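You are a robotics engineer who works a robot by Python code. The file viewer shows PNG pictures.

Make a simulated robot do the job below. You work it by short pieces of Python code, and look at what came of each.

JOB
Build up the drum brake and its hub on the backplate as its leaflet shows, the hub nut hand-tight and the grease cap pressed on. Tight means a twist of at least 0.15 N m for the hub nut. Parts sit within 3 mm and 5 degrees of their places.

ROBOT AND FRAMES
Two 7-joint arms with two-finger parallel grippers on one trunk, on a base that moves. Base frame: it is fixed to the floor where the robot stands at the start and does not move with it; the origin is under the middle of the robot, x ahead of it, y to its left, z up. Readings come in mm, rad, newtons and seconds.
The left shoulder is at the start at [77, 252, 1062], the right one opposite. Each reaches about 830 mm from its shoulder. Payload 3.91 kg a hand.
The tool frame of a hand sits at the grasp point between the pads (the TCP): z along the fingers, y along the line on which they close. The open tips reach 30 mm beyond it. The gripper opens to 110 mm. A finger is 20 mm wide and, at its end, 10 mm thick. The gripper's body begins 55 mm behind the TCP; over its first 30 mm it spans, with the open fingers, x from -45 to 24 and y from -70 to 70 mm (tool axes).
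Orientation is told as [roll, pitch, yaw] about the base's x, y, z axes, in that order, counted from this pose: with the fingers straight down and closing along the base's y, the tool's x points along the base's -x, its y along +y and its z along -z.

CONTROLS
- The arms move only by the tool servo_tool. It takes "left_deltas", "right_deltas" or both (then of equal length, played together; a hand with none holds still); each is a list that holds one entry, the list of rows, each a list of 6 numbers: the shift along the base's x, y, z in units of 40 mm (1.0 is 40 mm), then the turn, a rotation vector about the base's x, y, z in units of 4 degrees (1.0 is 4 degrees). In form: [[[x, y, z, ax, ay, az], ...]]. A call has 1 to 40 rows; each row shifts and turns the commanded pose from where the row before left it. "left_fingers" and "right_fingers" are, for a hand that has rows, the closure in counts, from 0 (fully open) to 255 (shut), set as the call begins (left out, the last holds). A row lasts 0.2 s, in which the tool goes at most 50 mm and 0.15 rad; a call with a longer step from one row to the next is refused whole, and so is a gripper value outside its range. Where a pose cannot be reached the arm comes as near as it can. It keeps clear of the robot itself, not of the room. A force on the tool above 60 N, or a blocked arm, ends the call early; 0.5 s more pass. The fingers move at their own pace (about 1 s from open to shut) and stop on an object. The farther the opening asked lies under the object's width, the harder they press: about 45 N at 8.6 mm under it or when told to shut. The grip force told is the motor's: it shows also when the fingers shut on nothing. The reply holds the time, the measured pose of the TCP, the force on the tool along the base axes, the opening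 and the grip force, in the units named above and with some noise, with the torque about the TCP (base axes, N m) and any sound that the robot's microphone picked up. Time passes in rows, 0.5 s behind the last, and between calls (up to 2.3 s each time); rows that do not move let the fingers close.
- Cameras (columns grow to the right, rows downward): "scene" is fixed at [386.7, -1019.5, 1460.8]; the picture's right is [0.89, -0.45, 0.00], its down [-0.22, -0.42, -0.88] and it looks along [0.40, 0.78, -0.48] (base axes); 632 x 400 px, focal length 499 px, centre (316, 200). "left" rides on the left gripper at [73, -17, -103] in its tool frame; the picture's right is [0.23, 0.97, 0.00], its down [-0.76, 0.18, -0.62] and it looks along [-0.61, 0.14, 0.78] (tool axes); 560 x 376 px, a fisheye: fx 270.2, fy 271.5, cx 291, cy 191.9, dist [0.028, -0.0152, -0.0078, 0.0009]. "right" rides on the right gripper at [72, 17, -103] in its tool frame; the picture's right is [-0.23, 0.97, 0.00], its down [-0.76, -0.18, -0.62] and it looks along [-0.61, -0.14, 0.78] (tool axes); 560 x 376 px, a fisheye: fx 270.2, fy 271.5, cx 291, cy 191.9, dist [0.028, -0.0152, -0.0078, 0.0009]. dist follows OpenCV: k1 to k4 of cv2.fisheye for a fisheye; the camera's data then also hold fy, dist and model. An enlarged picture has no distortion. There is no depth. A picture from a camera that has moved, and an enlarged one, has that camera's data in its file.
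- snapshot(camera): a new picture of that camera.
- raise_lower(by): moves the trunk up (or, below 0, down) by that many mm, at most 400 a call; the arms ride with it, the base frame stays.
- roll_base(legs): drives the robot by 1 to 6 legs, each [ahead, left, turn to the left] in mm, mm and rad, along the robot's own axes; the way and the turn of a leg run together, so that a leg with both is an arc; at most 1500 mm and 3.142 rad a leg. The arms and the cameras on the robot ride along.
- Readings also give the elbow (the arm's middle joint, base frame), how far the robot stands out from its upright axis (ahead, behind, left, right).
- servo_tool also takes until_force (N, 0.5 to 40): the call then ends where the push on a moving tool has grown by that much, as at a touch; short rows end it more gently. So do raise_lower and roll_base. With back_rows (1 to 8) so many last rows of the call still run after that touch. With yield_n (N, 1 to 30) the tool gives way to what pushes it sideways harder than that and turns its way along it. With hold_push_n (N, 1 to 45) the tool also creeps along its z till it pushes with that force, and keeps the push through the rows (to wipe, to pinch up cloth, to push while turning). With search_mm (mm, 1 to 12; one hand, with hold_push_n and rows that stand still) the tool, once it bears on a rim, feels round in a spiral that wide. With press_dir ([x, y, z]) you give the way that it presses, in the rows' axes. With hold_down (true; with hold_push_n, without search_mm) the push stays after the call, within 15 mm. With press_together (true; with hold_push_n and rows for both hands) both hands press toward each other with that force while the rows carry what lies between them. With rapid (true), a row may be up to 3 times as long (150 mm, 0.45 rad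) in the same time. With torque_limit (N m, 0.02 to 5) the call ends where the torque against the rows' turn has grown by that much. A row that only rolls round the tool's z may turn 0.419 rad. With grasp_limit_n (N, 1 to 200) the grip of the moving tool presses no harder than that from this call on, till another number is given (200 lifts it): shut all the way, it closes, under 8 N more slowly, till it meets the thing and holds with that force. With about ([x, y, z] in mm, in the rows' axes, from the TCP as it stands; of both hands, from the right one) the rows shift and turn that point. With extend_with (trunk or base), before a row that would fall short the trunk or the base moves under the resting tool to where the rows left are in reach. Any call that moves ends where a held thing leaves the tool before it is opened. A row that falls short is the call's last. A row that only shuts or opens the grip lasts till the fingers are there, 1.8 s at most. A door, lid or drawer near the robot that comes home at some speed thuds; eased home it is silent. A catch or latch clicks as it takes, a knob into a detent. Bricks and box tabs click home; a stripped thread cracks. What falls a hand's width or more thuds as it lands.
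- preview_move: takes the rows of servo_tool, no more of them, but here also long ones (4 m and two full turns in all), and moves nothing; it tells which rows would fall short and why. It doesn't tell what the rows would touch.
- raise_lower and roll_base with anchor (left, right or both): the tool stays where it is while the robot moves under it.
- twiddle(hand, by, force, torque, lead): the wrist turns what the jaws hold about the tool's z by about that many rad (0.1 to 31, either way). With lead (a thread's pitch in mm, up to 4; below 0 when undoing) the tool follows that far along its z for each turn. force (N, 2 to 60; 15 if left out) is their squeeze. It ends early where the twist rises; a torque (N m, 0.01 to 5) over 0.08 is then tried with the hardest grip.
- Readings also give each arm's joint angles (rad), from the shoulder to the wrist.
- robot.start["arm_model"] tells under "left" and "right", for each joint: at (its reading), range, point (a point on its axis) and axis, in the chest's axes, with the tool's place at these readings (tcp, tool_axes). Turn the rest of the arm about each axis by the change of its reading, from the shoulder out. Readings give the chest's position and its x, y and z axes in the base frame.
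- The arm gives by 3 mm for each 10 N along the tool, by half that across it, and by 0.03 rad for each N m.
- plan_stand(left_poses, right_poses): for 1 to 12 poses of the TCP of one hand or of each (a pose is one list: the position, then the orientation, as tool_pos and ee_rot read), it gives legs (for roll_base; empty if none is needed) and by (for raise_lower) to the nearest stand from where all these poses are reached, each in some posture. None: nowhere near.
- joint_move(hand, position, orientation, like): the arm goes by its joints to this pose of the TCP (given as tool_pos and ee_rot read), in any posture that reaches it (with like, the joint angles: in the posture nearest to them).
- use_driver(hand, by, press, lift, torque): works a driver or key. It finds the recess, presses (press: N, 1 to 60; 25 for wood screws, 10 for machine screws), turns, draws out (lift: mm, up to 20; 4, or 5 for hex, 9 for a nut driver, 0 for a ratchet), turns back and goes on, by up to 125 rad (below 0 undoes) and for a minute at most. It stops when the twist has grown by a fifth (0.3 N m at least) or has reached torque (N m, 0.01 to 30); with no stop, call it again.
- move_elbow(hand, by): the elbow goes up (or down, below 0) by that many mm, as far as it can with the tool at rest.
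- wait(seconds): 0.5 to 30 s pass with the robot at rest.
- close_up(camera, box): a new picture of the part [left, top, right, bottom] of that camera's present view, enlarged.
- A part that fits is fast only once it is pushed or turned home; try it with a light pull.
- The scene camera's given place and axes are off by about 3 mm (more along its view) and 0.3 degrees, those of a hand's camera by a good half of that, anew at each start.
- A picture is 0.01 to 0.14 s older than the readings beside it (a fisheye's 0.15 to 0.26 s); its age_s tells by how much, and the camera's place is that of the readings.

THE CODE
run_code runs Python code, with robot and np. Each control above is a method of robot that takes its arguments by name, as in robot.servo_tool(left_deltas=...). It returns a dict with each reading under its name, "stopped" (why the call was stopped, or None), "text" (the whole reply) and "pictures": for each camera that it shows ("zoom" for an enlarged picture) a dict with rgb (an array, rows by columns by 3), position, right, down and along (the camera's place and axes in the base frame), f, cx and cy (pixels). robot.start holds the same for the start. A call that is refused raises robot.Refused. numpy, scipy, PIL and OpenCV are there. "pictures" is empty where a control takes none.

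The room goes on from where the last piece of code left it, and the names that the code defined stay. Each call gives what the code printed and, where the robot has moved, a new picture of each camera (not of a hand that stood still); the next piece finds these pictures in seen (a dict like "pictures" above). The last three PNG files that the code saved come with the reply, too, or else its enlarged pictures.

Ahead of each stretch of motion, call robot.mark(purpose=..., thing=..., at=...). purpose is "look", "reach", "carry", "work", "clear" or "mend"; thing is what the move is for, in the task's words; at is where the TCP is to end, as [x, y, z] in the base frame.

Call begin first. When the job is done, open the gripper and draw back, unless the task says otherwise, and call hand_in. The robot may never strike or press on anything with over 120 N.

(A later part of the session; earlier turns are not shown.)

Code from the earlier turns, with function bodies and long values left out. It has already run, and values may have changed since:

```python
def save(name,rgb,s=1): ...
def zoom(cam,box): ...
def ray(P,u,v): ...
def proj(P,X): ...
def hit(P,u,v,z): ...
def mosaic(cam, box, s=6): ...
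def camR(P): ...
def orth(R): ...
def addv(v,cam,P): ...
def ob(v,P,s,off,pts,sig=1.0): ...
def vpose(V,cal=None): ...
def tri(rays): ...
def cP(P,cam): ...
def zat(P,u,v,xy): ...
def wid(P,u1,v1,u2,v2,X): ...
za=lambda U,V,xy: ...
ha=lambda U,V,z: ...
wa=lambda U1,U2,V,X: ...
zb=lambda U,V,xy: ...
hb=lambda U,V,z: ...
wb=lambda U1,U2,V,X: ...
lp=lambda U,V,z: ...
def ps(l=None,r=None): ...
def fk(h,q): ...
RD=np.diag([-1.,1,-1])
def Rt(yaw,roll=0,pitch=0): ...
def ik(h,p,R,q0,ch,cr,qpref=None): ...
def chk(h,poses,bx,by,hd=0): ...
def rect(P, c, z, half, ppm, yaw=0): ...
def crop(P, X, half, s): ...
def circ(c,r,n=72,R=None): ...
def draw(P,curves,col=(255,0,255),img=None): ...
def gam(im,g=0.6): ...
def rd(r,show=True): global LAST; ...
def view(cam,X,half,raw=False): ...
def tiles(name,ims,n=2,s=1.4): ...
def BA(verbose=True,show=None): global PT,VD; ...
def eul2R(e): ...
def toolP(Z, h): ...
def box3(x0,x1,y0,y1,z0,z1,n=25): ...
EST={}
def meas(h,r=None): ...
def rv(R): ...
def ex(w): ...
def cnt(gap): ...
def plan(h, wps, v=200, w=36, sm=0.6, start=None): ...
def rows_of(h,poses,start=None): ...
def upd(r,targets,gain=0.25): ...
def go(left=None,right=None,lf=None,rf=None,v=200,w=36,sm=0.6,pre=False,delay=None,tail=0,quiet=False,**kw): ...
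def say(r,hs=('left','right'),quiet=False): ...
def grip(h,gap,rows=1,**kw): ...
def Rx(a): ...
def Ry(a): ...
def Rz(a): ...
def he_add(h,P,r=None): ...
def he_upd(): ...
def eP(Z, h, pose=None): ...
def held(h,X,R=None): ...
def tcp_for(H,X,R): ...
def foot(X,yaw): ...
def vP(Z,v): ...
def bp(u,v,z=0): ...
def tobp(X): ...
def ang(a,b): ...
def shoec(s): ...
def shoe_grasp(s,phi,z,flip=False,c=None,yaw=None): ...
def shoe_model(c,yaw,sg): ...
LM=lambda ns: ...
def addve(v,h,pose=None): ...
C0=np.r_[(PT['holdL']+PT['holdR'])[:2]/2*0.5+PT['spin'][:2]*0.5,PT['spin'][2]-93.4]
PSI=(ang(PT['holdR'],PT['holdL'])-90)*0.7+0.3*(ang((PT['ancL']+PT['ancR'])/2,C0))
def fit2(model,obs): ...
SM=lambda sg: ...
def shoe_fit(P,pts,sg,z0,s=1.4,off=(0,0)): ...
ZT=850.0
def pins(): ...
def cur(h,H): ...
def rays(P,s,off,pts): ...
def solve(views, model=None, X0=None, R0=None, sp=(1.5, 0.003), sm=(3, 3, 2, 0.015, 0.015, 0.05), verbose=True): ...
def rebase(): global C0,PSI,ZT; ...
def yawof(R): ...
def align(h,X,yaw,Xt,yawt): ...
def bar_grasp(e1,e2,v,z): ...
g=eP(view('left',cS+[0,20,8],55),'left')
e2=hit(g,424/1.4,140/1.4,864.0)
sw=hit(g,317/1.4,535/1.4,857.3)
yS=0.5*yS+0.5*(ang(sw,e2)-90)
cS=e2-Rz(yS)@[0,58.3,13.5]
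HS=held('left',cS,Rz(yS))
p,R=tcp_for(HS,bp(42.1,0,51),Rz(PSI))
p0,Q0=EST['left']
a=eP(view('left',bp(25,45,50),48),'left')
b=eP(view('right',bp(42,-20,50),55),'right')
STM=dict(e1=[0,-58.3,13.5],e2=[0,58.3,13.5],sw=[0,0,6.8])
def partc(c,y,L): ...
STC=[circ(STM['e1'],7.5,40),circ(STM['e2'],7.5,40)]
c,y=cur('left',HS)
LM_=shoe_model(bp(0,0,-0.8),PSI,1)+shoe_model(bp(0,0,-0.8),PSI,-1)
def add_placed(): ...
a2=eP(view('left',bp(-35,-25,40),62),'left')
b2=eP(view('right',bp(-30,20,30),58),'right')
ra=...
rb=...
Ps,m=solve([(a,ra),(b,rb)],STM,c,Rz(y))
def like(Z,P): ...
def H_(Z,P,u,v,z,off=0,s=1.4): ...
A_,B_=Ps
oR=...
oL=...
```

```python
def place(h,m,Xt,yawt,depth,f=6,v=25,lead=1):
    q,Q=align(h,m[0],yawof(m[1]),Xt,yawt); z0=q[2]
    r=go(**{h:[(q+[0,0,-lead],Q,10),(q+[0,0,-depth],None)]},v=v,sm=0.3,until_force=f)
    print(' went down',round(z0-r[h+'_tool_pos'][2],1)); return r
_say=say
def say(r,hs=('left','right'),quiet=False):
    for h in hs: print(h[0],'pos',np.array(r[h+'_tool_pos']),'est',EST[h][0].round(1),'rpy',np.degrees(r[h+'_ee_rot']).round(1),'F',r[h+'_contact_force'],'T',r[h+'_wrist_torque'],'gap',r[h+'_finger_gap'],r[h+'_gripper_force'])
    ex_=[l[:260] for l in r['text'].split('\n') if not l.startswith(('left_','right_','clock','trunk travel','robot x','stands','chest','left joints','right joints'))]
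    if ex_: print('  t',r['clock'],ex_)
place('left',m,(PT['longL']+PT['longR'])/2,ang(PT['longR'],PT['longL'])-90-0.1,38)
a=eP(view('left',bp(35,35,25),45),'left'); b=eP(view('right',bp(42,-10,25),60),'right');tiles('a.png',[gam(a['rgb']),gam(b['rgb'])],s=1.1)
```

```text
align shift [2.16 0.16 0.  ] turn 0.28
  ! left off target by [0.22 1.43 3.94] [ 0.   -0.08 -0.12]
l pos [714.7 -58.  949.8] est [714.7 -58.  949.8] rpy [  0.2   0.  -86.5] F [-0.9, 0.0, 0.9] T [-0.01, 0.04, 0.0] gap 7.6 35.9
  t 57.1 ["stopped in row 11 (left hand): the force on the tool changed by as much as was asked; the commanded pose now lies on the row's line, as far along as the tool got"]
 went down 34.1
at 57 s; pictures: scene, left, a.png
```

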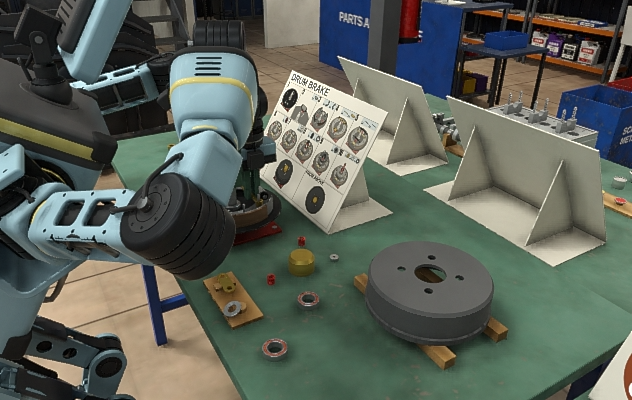

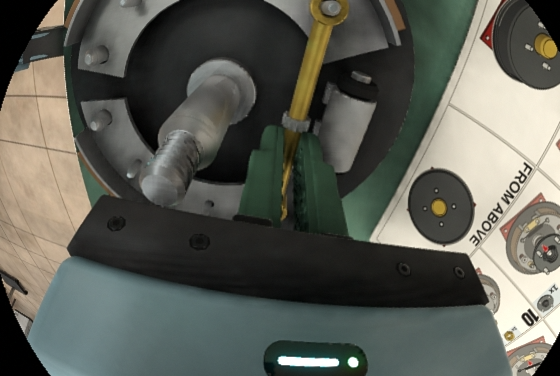

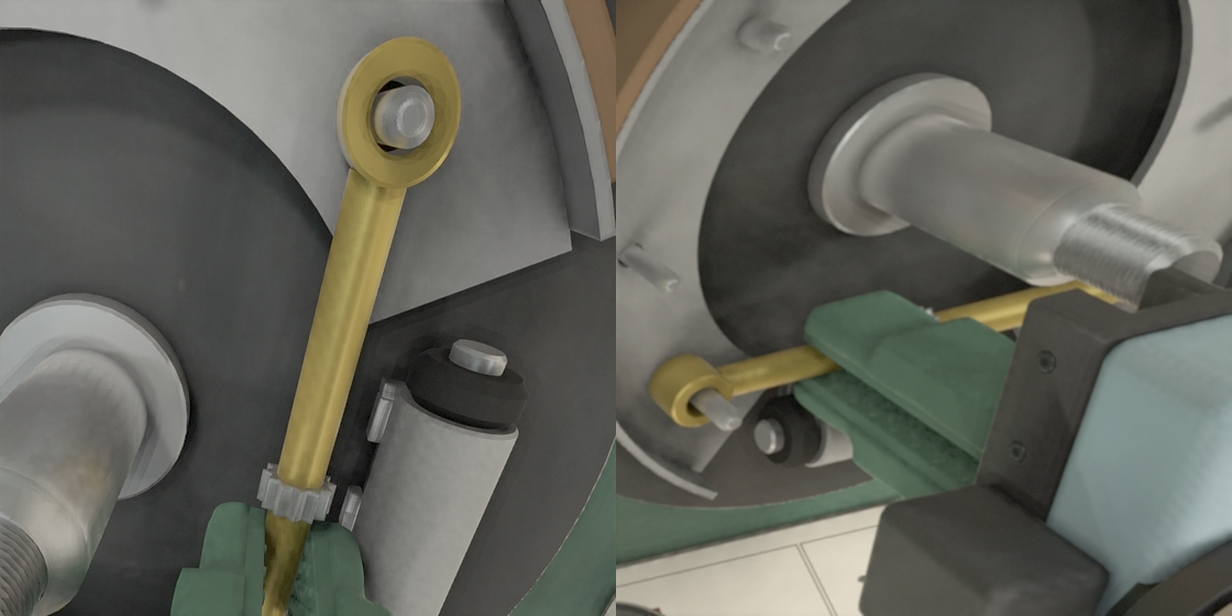

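```python
robot.mark(purpose='clear',thing='strut',at=list(EST['left'][0]+[0,0,50]))
grip('left',12.5)
pO,RO,cO,yO=bar_grasp(PT['or1'],PT['or2'],-12,31.3)
pL,RL,cL,yL=bar_grasp(PT['lk1'],PT['lk2'],-19,PT['lk1'][2]-ZT-5.5+30); print(pO,pL,yL)
p,Q=EST['left']
wl=[(p+[0,0,58],None,130),(pO+[0,-110,108],RO),(pO+[0,0,45],RO,160)]
wr=[(pL+[0,0,42],RL)]
go(left=wl,right=wr,pre=True)
robot.mark(purpose='reach',thing='link',at=list(pL))
r=go(left=wl,right=wr); print(r['right_joint angles'])
a=view('right',(PT['lk1']+PT['lk2'])/2,45);he_add('right',a['raw']);a=eP(a,'right')
a2=eP(view('right',[640,-340,865],90),'right')
tiles('a.png',[draw(x,LM(PT.keys())) for x in (a,a2)],s=1.4)
```

```text
l pos [713.9 -58.5 950.4] est [714.5 -58.1 950. ] rpy [  0.1   0.  -86.5] F [-2.3, 0.8, 0.8] T [0.02, 0.06, 0.02] gap 12.1 0.0
[722.92 394.86 881.32] [ 581.61 -288.29  894.87] 1.6435806585287622
18 rows every row is in reach
l pos [722.  393.1 926.3] est [722.7 394.4 926.3] rpy [  0.    0.  -86.4] F [0.1, 0.4, 0.0] T [0.01, -0.02, 0.03] gap 12.6 0.0
r pos [ 580.2 -290.   937.5] est [ 581.3 -288.7  937. ] rpy [ -0.1   0.  -88.2] F [-0.1, 0.4, -0.5] T [0.01, -0.05, 0.02] gap 40.2 0.1
[2.389, 1.258, -1.635, 2.41, -1.377, 1.634, -0.44]
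at 62 s; pictures: scene, right, left, a.png
```

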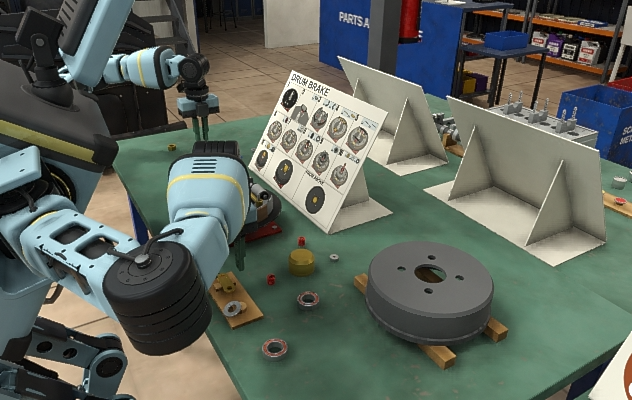

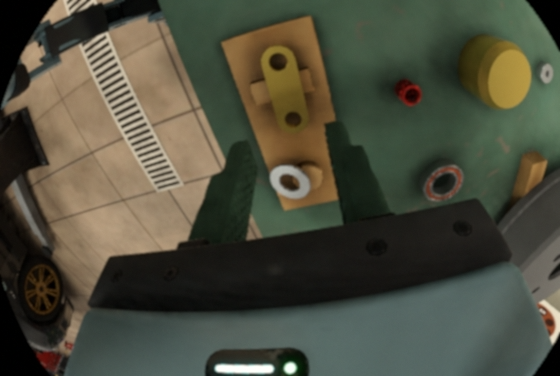

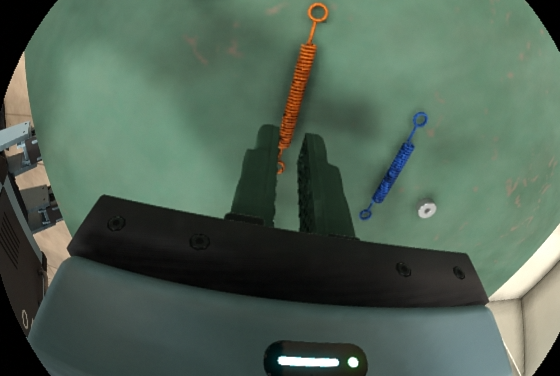

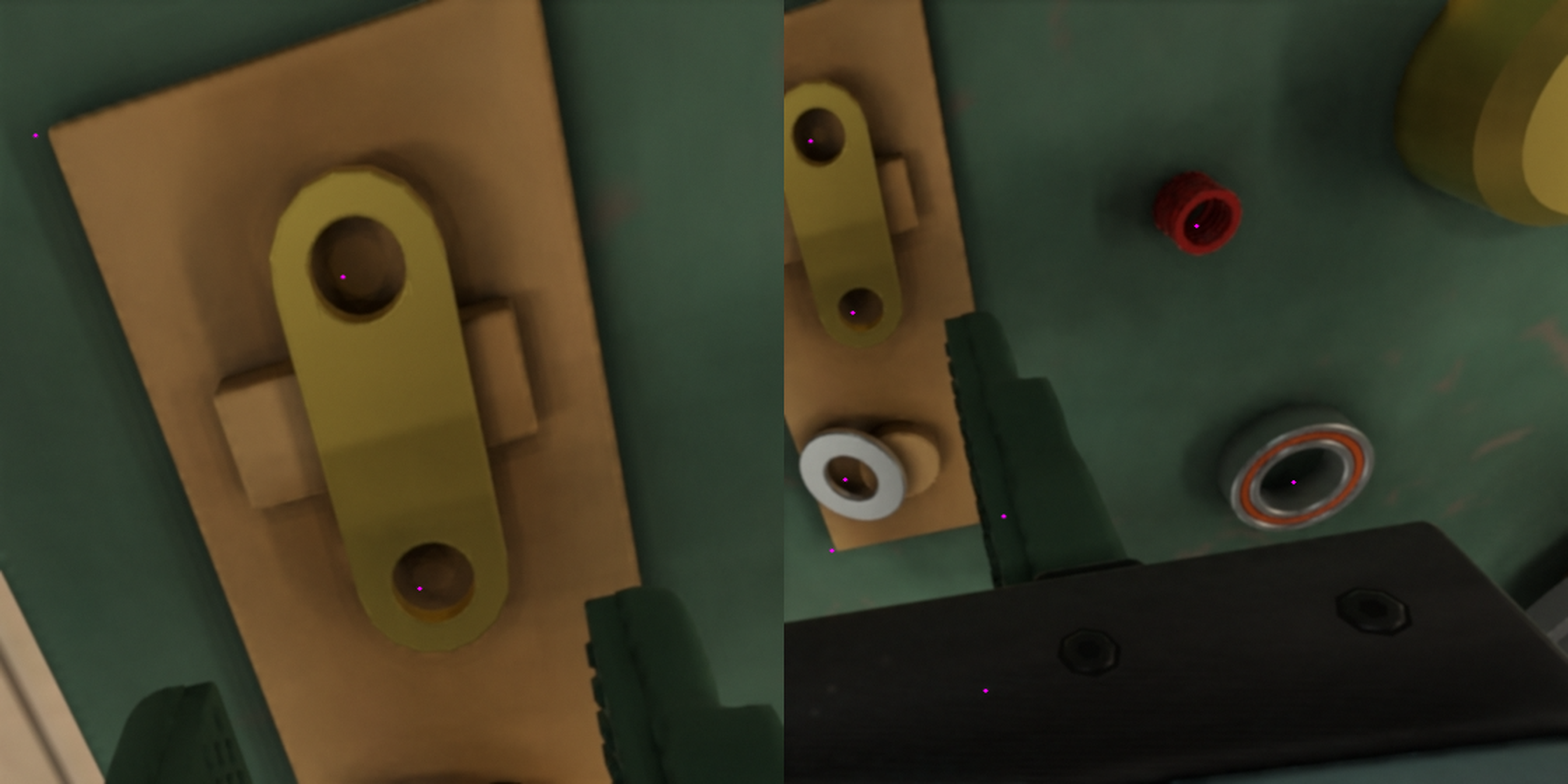

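```python
he_upd(); addve('R3','right')
p5=dict(lk2=(357,268),lk1=(433,581),bd2=(48,131))
ob('R3',a,1.4,(0,0),p5,1.5); ob('R3',a2,1.4,(784,0),dict(spr1=(1207,220),brN=(1302,479),washer=(852,475),bd1=(836,551)),1.5)
keep={n:tobp(PT[n]) for n in PT if n[:-1] in ('long','short','it','ia','oa') and n[-1] in 'LR'}
def reBA(show):
    BA(show=show); rebase()
    for n in keep: PT[n]=bp(*keep[n])
reBA(['spin','lk1','lk2','washer','spr1','brN'])
a=eP(a,'right'); dz=VD['R3'][2]
E=[hit(a,*np.array(p5[n])/1.4,PT[n][2]-dz) for n in ('lk1','lk2')]; print(E,np.linalg.norm(E[0]-E[1]))
print('block',[hit(a,u/1.4,v/1.4,866.5-dz) for u,v in [(215,396),(252,508),(538,431),(508,306)]],'width',np.linalg.norm(hit(a,305/1.4,420/1.4,870.3)-hit(a,470/1.4,380/1.4,870.3)))
pL,RL,cL,yL=bar_grasp(*E,-20,E[0][2]-ZT-5.7+30); print(pL,yL)
```

```text
rms 0.5296576662971181
{'scene': array([  0.05,   0.76,  -3.03,  -1.19,   2.66, -10.12]), 'left': array([ 0.45,  1.58,  2.19,  0.19,  3.63, -1.96]), 'right': array([ 0.55,  0.94,  2.03,  1.23, -1.54,  0.31])}
{'L0': array([ 0.28, -0.47,  0.14,  0.15, -0.45, -0.08]), 'R0': array([ 0.09, -0.35,  0.2 , -0.11, -0.13,  0.5 ]), 'L1': array([ 1.43,  0.39, -0.59, -0.31, -0.14,  0.55]), 'R1': array([ 0.32,  0.31,  0.57, -0.09, -0.38,  0.75]), 'L2': array([-0.45,  0.5 ,  0.14,  0.8 , -0.12, -0.29]), 'R2': array([-0.35,  1.07, -0.99,  0.27,  0.82, -1.59]), 'L3': array([ 0.11, -1.11,  1.34, -0.02, -0.02,  0.11]), 'L4': array([-0.18, -0.05, -0.56,  0.01,  0.11,  0.06]), 'R3': array([-0.74, -0.21, -0.05, -0.01,  0.13, -0.34])}
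  big L0 st1 [-1.12  2.3 ]
spin 669.9,-45.5,994.0; lk1 582.3,-289.5,870.1; lk2 581.0,-249.4,869.9; washer 568.9,-343.3,866.1; spr1 666.7,-286.2,865.6; brN 704.9,-374.1,862.8
[670.04 -45.55 900.65] 3.8007968293066683
[array([ 583.09, -289.23,  870.16]), array([ 581.79, -249.12,  869.94])] 40.12673560331124
block [array([ 560.12, -260.64,  866.55]), array([ 560.71, -275.66,  866.55]), array([ 600.28, -273.26,  866.55]), array([ 598.82, -257.59,  866.55])] width 21.479301873836125
[ 583.09 -289.16  894.46] 1.858150957705135
at 62 s; pictures: none, as the robot has not moved
```

```python
pL,RL,cL,yL=bar_grasp(*E,-19,E[0][2]-ZT-5.7+30)
go(right=[(pL,RL)],v=100,sm=0.4)
r=grip('right',0,grasp_limit_n=25)
assert 17<r['right_finger_gap']<24
cL=(E[0]+E[1])/2; HL=held('right',cL,Rz(yL))
p,R=tcp_for(HL,bp(-71.85,0,39),Rz(PSI)); p0,Q0=EST['right']
robot.mark(purpose='carry',thing='link',at=list(p-[0,0,16]))
go(right=[(p0+[0,0,p[2]+22-p0[2]],None,160),(p+[0,0,24],R),(p,R,80)])
a=eP(view('right',bp(-68,0,36),42),'right'); a2=eP(view('right',bp(5,-10,55),65),'right')
LKM=dict(k1=[0,-20,0],k2=[0,20,0]); LKC=[circ(LKM['k1'],6,30),circ(LKM['k2'],6,30)]
c,y=cur('right',HL)
tiles('a.png',[draw(x,partc(c,y,LKC),(0,255,255),draw(x,pins()+LM(PT.keys()),img=gam(x['rgb'],0.8))) for x in (a,a2)])
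```

```text
r pos [ 583.1 -287.6  893.7] est [ 583.1 -288.   894.3] rpy [ -0.2   0.  -88.2] F [0.7, 0.7, -0.6] T [0.0, -0.02, 0.01] gap 40.2 0.1
r pos [ 583.2 -287.6  893.6] est [ 583.1 -287.9  894.1] rpy [ -0.2   0.  -88.2] F [0.8, -0.5, -0.2] T [0.02, 0.0, 0.0] gap 20.4 21.2
r pos [598.1 -69.  963.7] est [599.3 -69.  963.7] rpy [  0.1   0.  -86.1] F [0.9, 0.3, -0.2] T [-0.01, 0.05, -0.01] gap 20.4 21.4
at 67 s; pictures: scene, right, a.png
```

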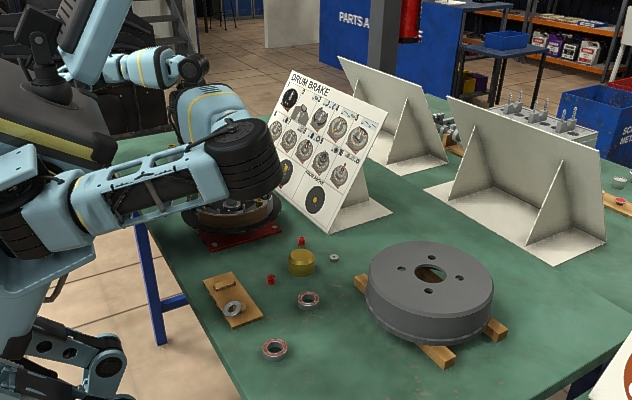

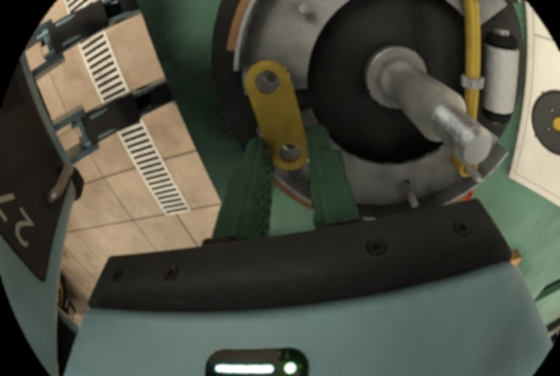

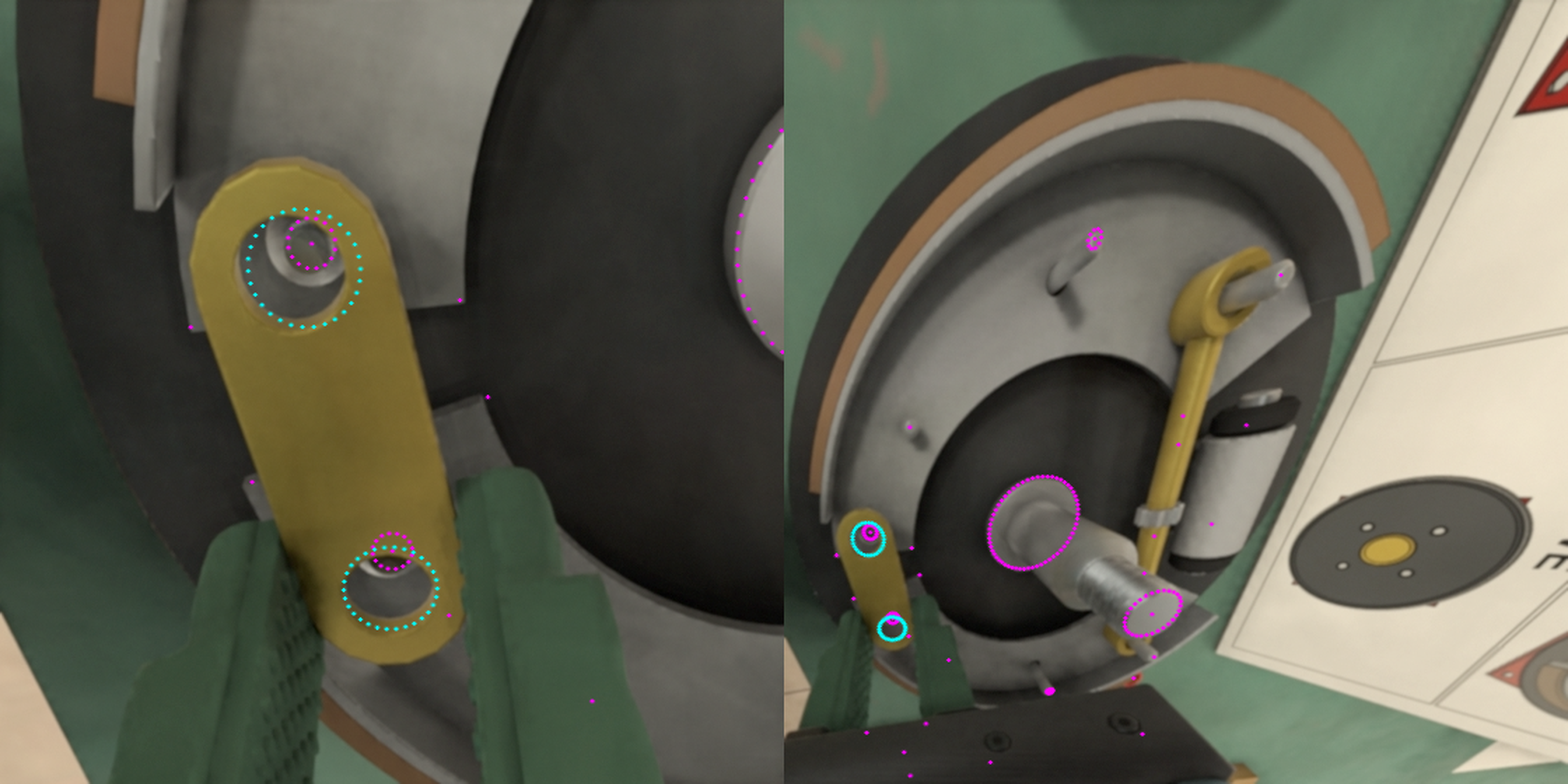

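```python
ra=rays(a,1.4,(0,0),dict(ancL=(307,243),k2=(291,273),k1=(389,594)))+rays(a2,1.4,(784,0),dict(holdL=(1097,243),spin=(1153,614),longL=(1285,272),shortL=(908,428),holdR=(1048,690)))
Ps,m=solve([(a,ra)],LKM,c,Rz(y),sm=(2,2,0.7,0.01,0.01,0.05))
place('right',m,(PT['ancL']+PT['ancR'])/2,PSI,21,f=5)
a=eP(view('right',bp(-68,0,20),42),'right'); b=view('scene',bp(-60,0,20),45); tiles('a.png',[gam(a['rgb']),gam(b['rgb'])],s=1.0)
```

```text
rms 1.11 [('holdL', [-0.8, -3.7])] cam corr [ 0.3 -0.2 -0.8 -0.4 -0.   0.6]
 part at [597.55 -50.43 939.93] bp [-72.66  -0.07  39.29] rpy [-0.14  0.    5.47] sd [ 0.3  0.4  0.7 10.  10.  10.5]
 align shift [0.12 0.18 0.  ] turn -1.67
  ! right off target by [1.42 0.44 4.8 ] [ 0.06 -0.1  -0.32]
r pos [600.8 -68.4 947.5] est [600.8 -68.4 947.5] rpy [  0.1   0.1 -88.2] F [1.5, 0.3, 0.8] T [-0.01, 0.01, 0.01] gap 20.4 21.5
  t 69.3 ["stopped in row 7 (right hand): the force on the tool changed by as much as was asked; the commanded pose now lies on the row's line, as far along as the tool got"]
 went down 16.2
at 69 s; pictures: scene, right, a.png
```

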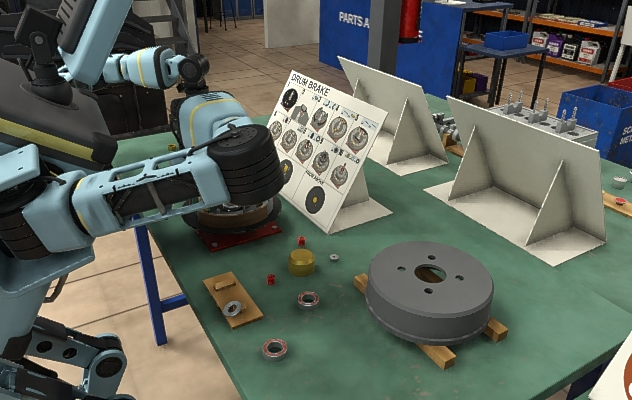

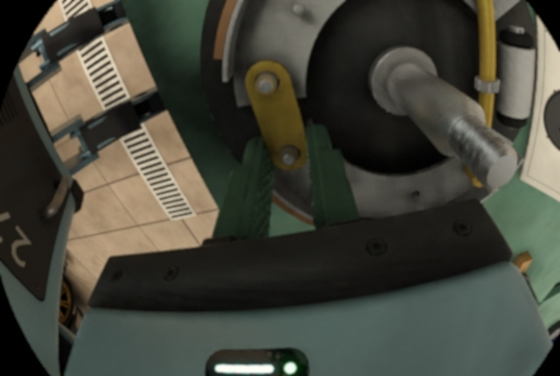

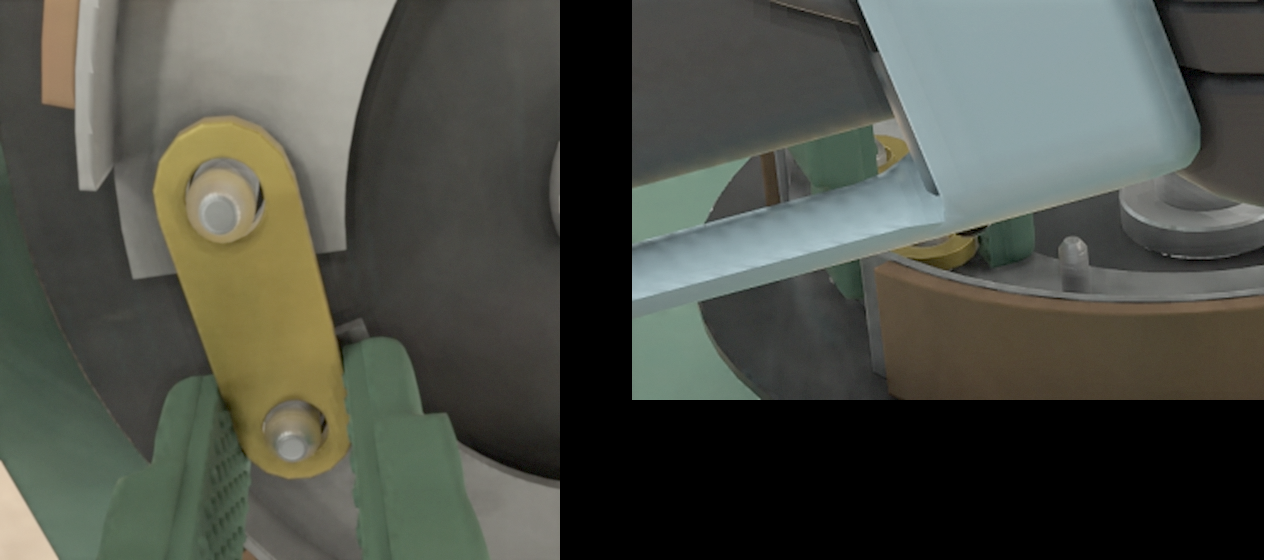

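```python
a=view('left',cO+[0,10,2],68);he_add('left',a['raw']);a=eP(a,'left')
a2=eP(view('left',[820,360,853],60),'left')
tiles('a.png',[draw(x,LM(PT.keys())) for x in (a,a2)],s=1.4)
```

```text
at 69 s; pictures: a.png
```

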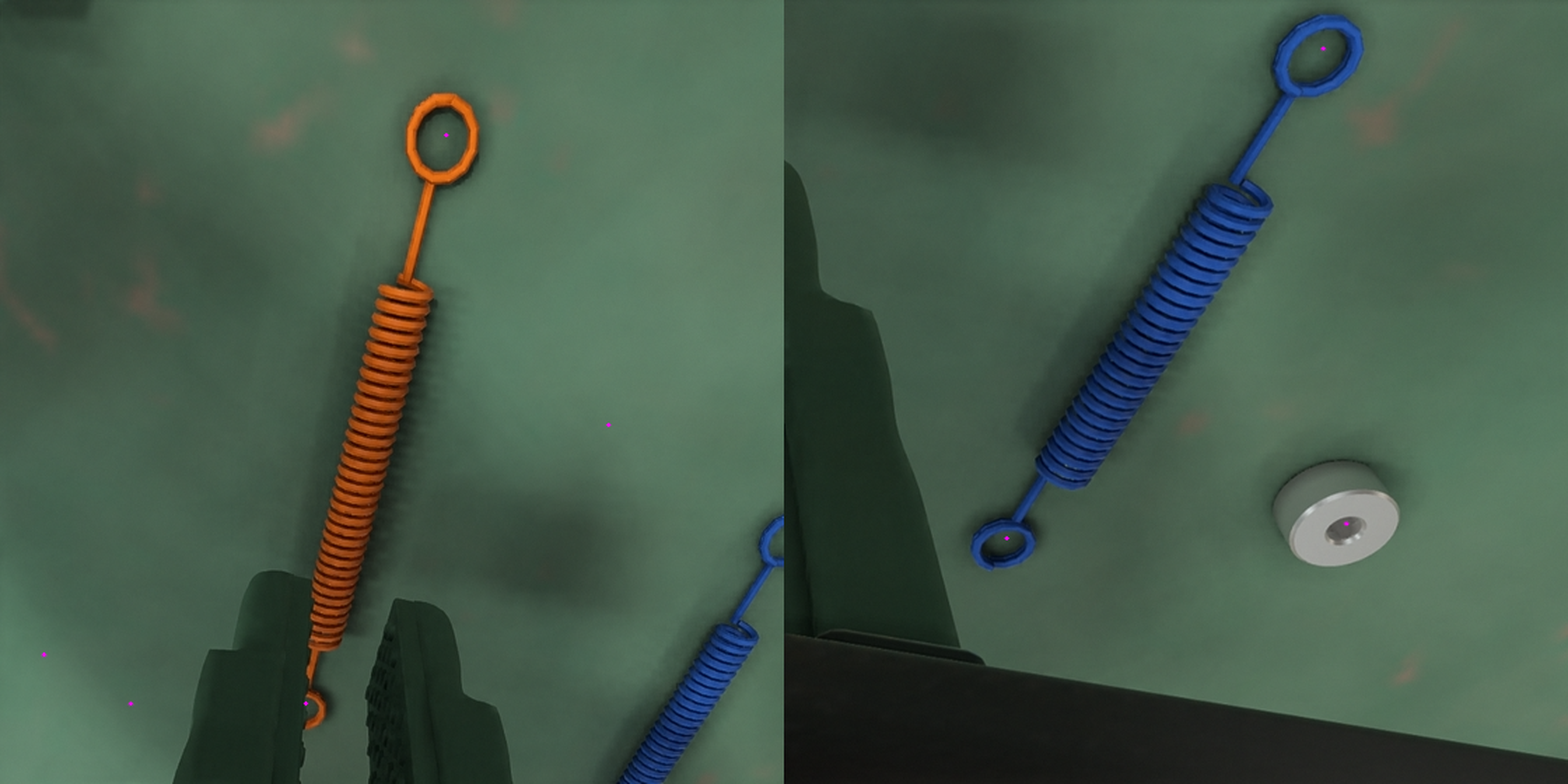

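```python
ra=rays(a,1.4,(0,0),dict(or2=(442,138),or1=(306,709)))+rays(a2,1.4,(784,0),dict(bl2=(1318,56),bl1=(1003,544),cupL=(1345,530)))
Ps,_=solve([(a,ra)],sp=(1.2,0.002))
def fix(h,P,Pc):
    # move the filtered hand pose by the camera's correction
    p,Q=EST[h]; D=orth(camR(Pc))@orth(camR(P)).T; EST[h]=(Pc['position']+D@(p-P['position']),D@Q); print(' fix',h,EST[h][0]-p)
fix('left',a,Ps[0])
pO,RO,cO,yO=bar_grasp(PT['or1'],PT['or2'],-12,31.2); print(pO,ZT)
robot.mark(purpose='clear',thing='link',at=[640,-290,1060])
grip('right',29)
p,Q=EST['right']
robot.mark(purpose='reach',thing='orange return spring',at=list(pO))
go(left=[(pO+[0,0,7],RO,70),(pO,RO,25)],right=[(p+[0,0,62],None,140),([640,-290,1060],Rt(0))],lf=26)
grip('left',0,grasp_limit_n=20)
g=eP(view('left',cO+[0,20,4],55),'left'); b=eP(view('right',bp(-40,0,25),70),'right')
tiles('a.png',[draw(g,[circ(PT['or2'],4.6,30)]),draw(b,LM(PT.keys()),img=gam(b['rgb'],0.8))])
```

```text
rms 0.73 [] cam corr [ 0.5  0.6 -0.9  0.7 -0.  -0.1]
 fix left [ 0.5   0.72 -0.98]
[722.87 394.97 881.05] 849.8461935132931
r pos [598.1 -68.1 946.5] est [600.1 -68.3 947.2] rpy [  0.1   0.1 -88.2] F [-0.7, 0.4, 1.0] T [0.0, -0.01, -0.04] gap 29.4 0.0
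l pos [723.7 394.  880.9] est [723.1 394.7 881. ] rpy [  0.    0.  -86.4] F [0.7, -0.8, 0.1] T [-0.02, 0.01, 0.01] gap 25.7 0.1
r pos [ 638.5 -291.1 1061. ] est [ 639.6 -290.3 1060.2] rpy [0.  0.2 0.5] F [-0.5, -0.3, -0.1] T [0.04, -0.01, -0.03] gap 29.4 0.0
l pos [723.7 394.1 881.1] est [723.2 394.6 881. ] rpy [  0.    0.  -86.4] F [-0.5, -0.2, -0.5] T [-0.05, -0.02, 0.01] gap 8.5 22.4
at 75 s; pictures: scene, right, left, a.png
```

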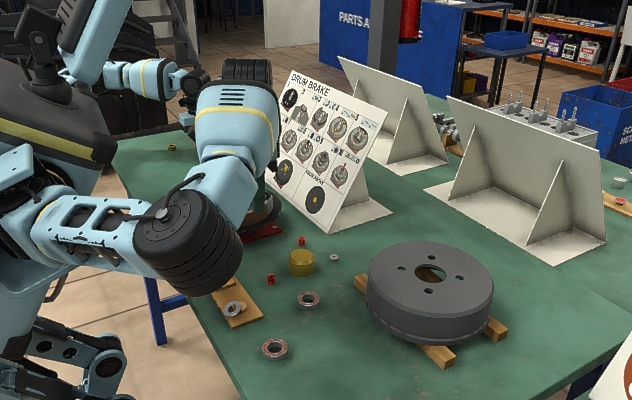

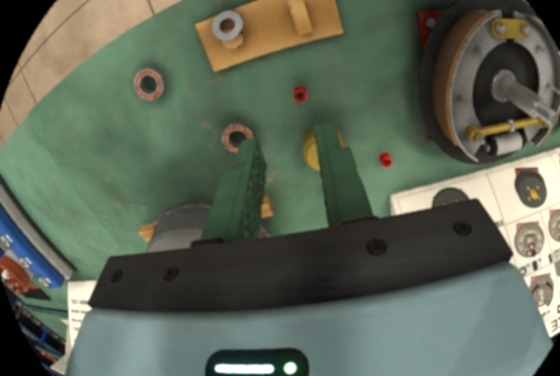

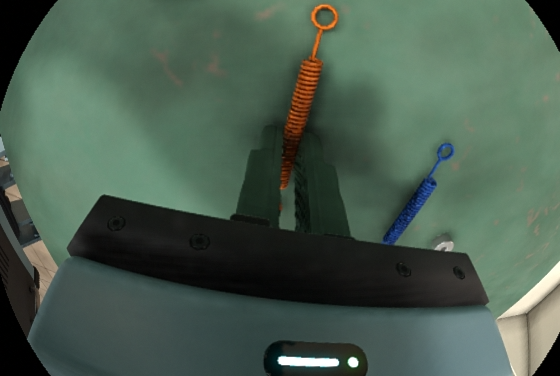

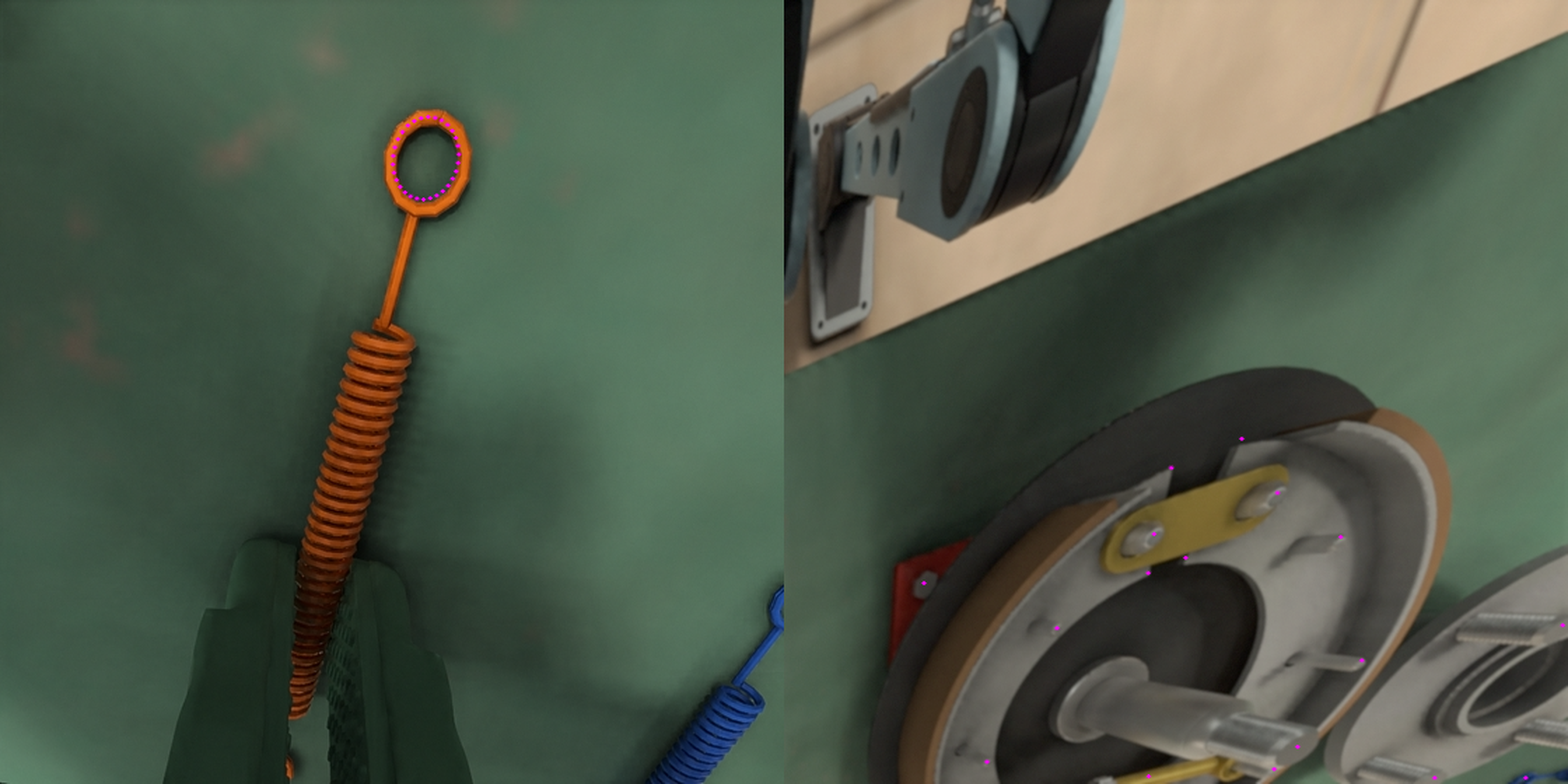

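```python
e2=hit(g,427/1.4,163/1.4,ZT+1.3); print(held('left',e2)[0])
yO=yawof(EST['left'][1]@RD)+90; cO=e2-Rz(yO)@[0,58.1,1.3]
HO=held('left',cO,Rz(yO))
Xt=(PT['longL']+PT['longR'])/2; yt=ang(PT['longR'],PT['longL'])-90-0.3
p,R=tcp_for(HO,Xt+[0,0,4.5],Rz(yt)); print(p)
p0,Q0=EST['left']
robot.mark(purpose='carry',thing='orange return spring',at=list(p-[0,0,20]))
go(left=[(p0+[0,0,65],None,160),([722,260,1003],R),(p+[0,10,24],R),(p,R,80)])
a=eP(view('left',bp(30,40,50),42),'left'); a2=eP(view('left',bp(-35,-25,40),62),'left'); b=eP(view('right',bp(20,-35,50),45),'right')
SPM=dict(e1=[0,-58.1,1.3],e2=[0,58.1,1.3]); SPC=[circ(SPM['e1'],5,30),circ(SPM['e2'],5,30)]
c,y=cur('left',HO)
tiles('a.png',[draw(x,partc(c,y,SPC),(0,255,255),draw(x,LM(PT.keys()),img=gam(x['rgb'],0.8))) for x in (a,a2,b)],n=3,s=1.15)
```

```text
[70.2   0.05 29.89]
[713.2  -54.95 982.33]
l pos [712.8 -55.6 983.2] est [713.1 -55.1 982.5] rpy [  0.1   0.2 -85.9] F [0.5, 0.0, 0.1] T [-0.01, -0.01, 0.0] gap 8.4 22.1
at 79 s; pictures: scene, left, a.png
```

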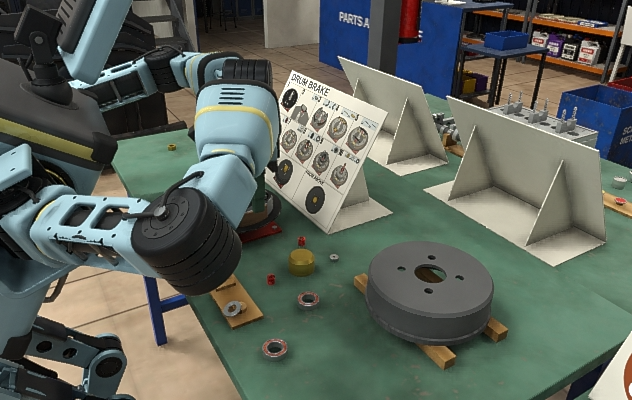

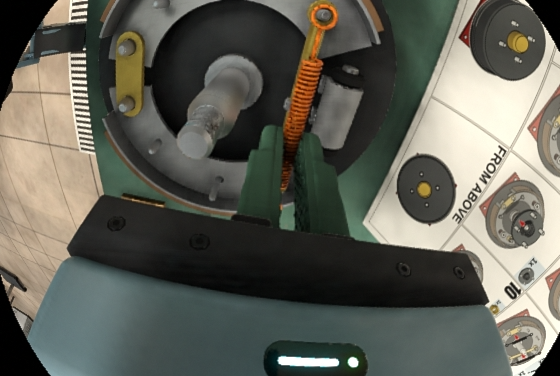

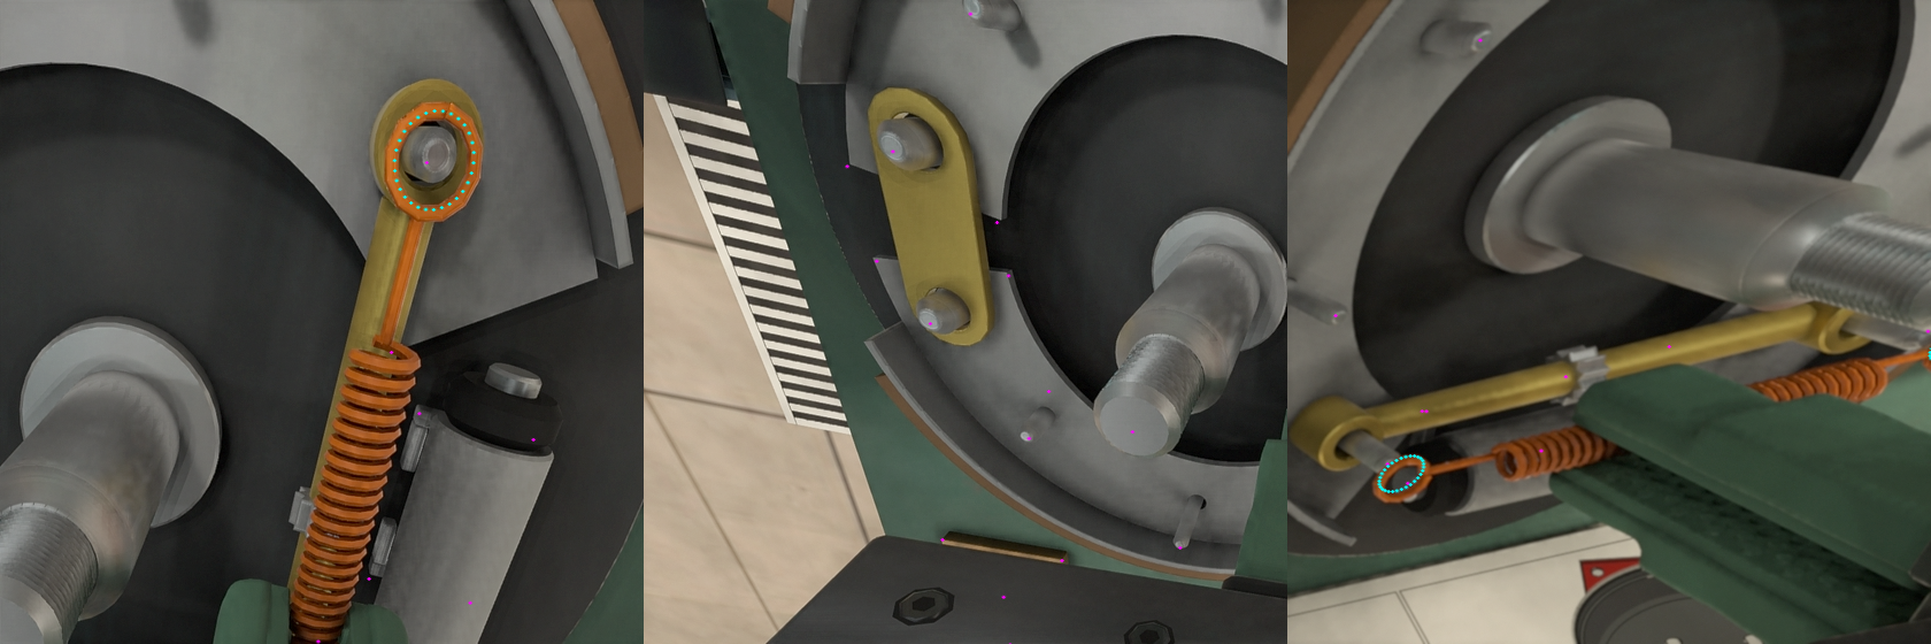

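```python
s=1.15
ra=rays(a,s,(0,0),dict(e2=(434,162)))+rays(a2,s,(644,0),dict(ancL=(893,149),ancR=(929,319),holdR=(1181,543),spin=(1137,427)))
rb=rays(b,s,(1288,0),dict(holdR=(1337,317),shortR=(1480,41),e1=(1402,480)))
Ps,m=solve([(a,ra),(b,rb)],SPM,c,Rz(y),sm=(2,2,1,0.01,0.01,0.02))
PT['longL']=H_(a,Ps[0],435,155,46,0,s); print(tobp(PT['longL']),tobp(PT['longR']),tobp(m[0]+m[1]@SPM['e1']),tobp(m[0]+m[1]@SPM['e2']))
PT['shortL']=H_(a2,Ps[0],972,11,31,644,s);PT['shortR']=H_(a2,Ps[0],1026,436,31,644,s); print(tobp(PT['shortL']),tobp(PT['shortR']))
place('left',m,(PT['longL']+PT['longR'])/2,ang(PT['longR'],PT['longL'])-90,25,f=4)
a=eP(view('left',bp(40,40,35),42),'left'); b=eP(view('right',bp(42,-25,35),45),'right');tiles('a.png',[gam(a['rgb']),gam(b['rgb'])],s=1.1)
```

```text
rms 0.61 [] cam corr [-0.2 -0.4  1.  -1.1 -3.1  0.6 -0.1  0.1 -0.2  0.2  0.8 -0.7]
 part at [712.83 -43.52 952.01] bp [42.83 -0.81 51.36] rpy [-0.19  0.    4.39] sd [ 0.5  0.5  0.9 10.1 10.   7.1]
[42.92 57.98 46.  ] [ 43.  -57.8  46. ] [ 43.43 -58.9   52.85] [42.24 57.29 52.47]
[-49.83  49.24  31.  ] [-49.94 -50.12  31.  ]
 align shift [-0.04  0.91  0.  ] turn -0.55
  ! left off target by [-0.46 -1.49  6.95] [ 0.06 -0.04  0.07]
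l pos [712.6 -55.7 964.5] est [712.6 -55.7 964.5] rpy [  0.1   0.1 -86.4] F [0.1, -0.6, 0.2] T [0.0, -0.01, 0.0] gap 8.4 21.5
  t 80.9 ["stopped in row 7 (left hand): the force on the tool changed by as much as was asked; the commanded pose now lies on the row's line, as far along as the tool got"]
 went down 18.0
at 81 s; pictures: scene, left, a.png
```

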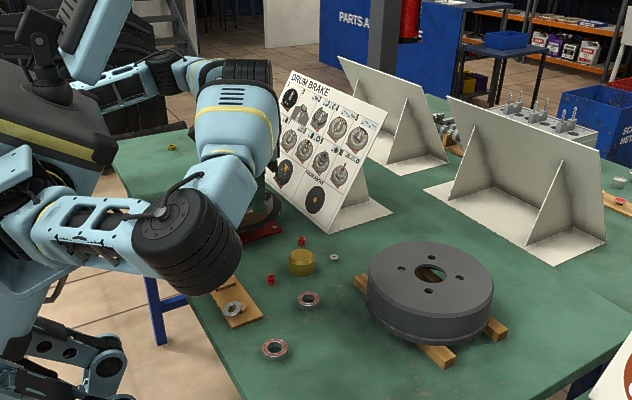

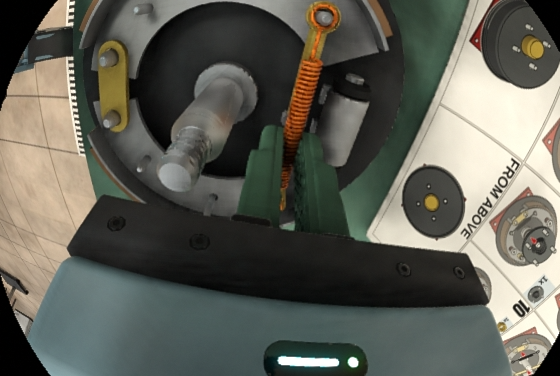

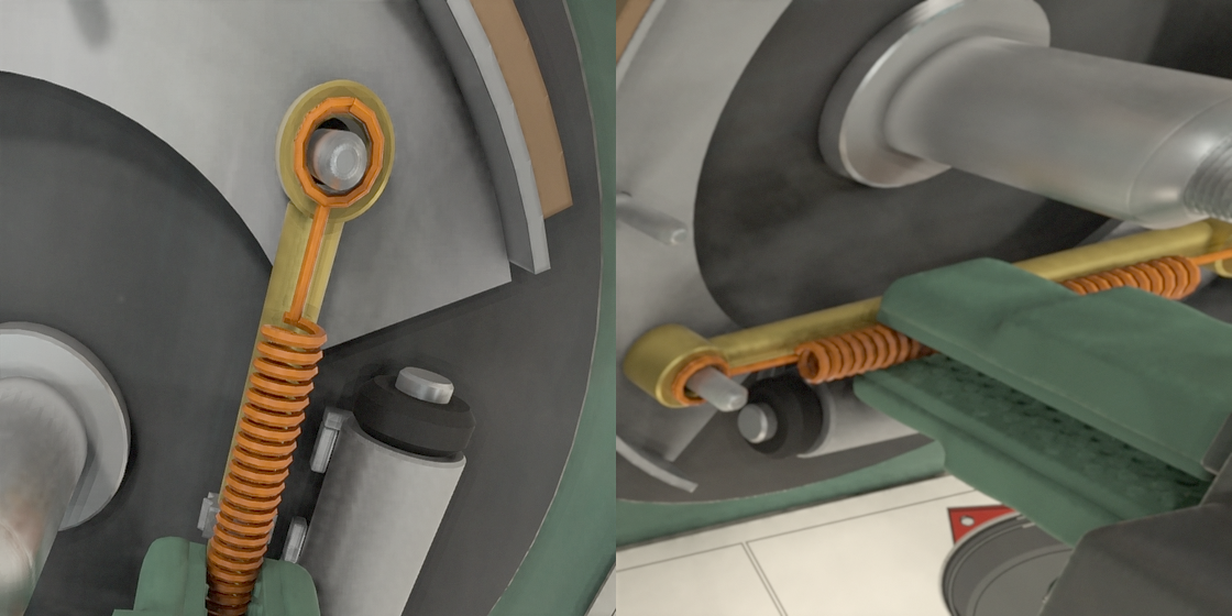

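```python
robot.mark(purpose='clear',thing='orange return spring',at=list(EST['left'][0]+[0,0,45]))
grip('left',22)
pU,RU,cU,yU=bar_grasp(PT['bl1'],PT['bl2'],0,31.0); print(pU,yU)
p,Q=EST['left']
robot.mark(purpose='reach',thing='blue return spring',at=list(pU))
go(left=[(p+[0,0,44],None,130),([765,240,1000],RU),(pU+[0,-8,70],RU),(pU+[0,0,40],RU,130)])
a=view('left',cU+[15,0,2],65);he_add('left',a['raw']);a=eP(a,'left')
b=eP(view('right',bp(35,-5,35),55),'right')
tiles('a.png',[draw(a,LM(PT.keys())),gam(b['rgb'],0.8)],s=1.4)
```

```text
l pos [712.5 -55.8 964.4] est [712.6 -55.7 964.5] rpy [  0.1   0.1 -86.4] F [0.0, -0.1, -0.4] T [0.0, 0.0, -0.01] gap 21.7 0.0
[816.74 371.9  880.85] 0.4843331227735064
l pos [817.6 373.7 918.3] est [817.  372.4 920.2] rpy [ -0.1  -0.3 -89.7] F [-0.3, 0.8, 0.6] T [0.0, 0.01, -0.01] gap 21.7 0.0
at 85 s; pictures: scene, left, a.png
```

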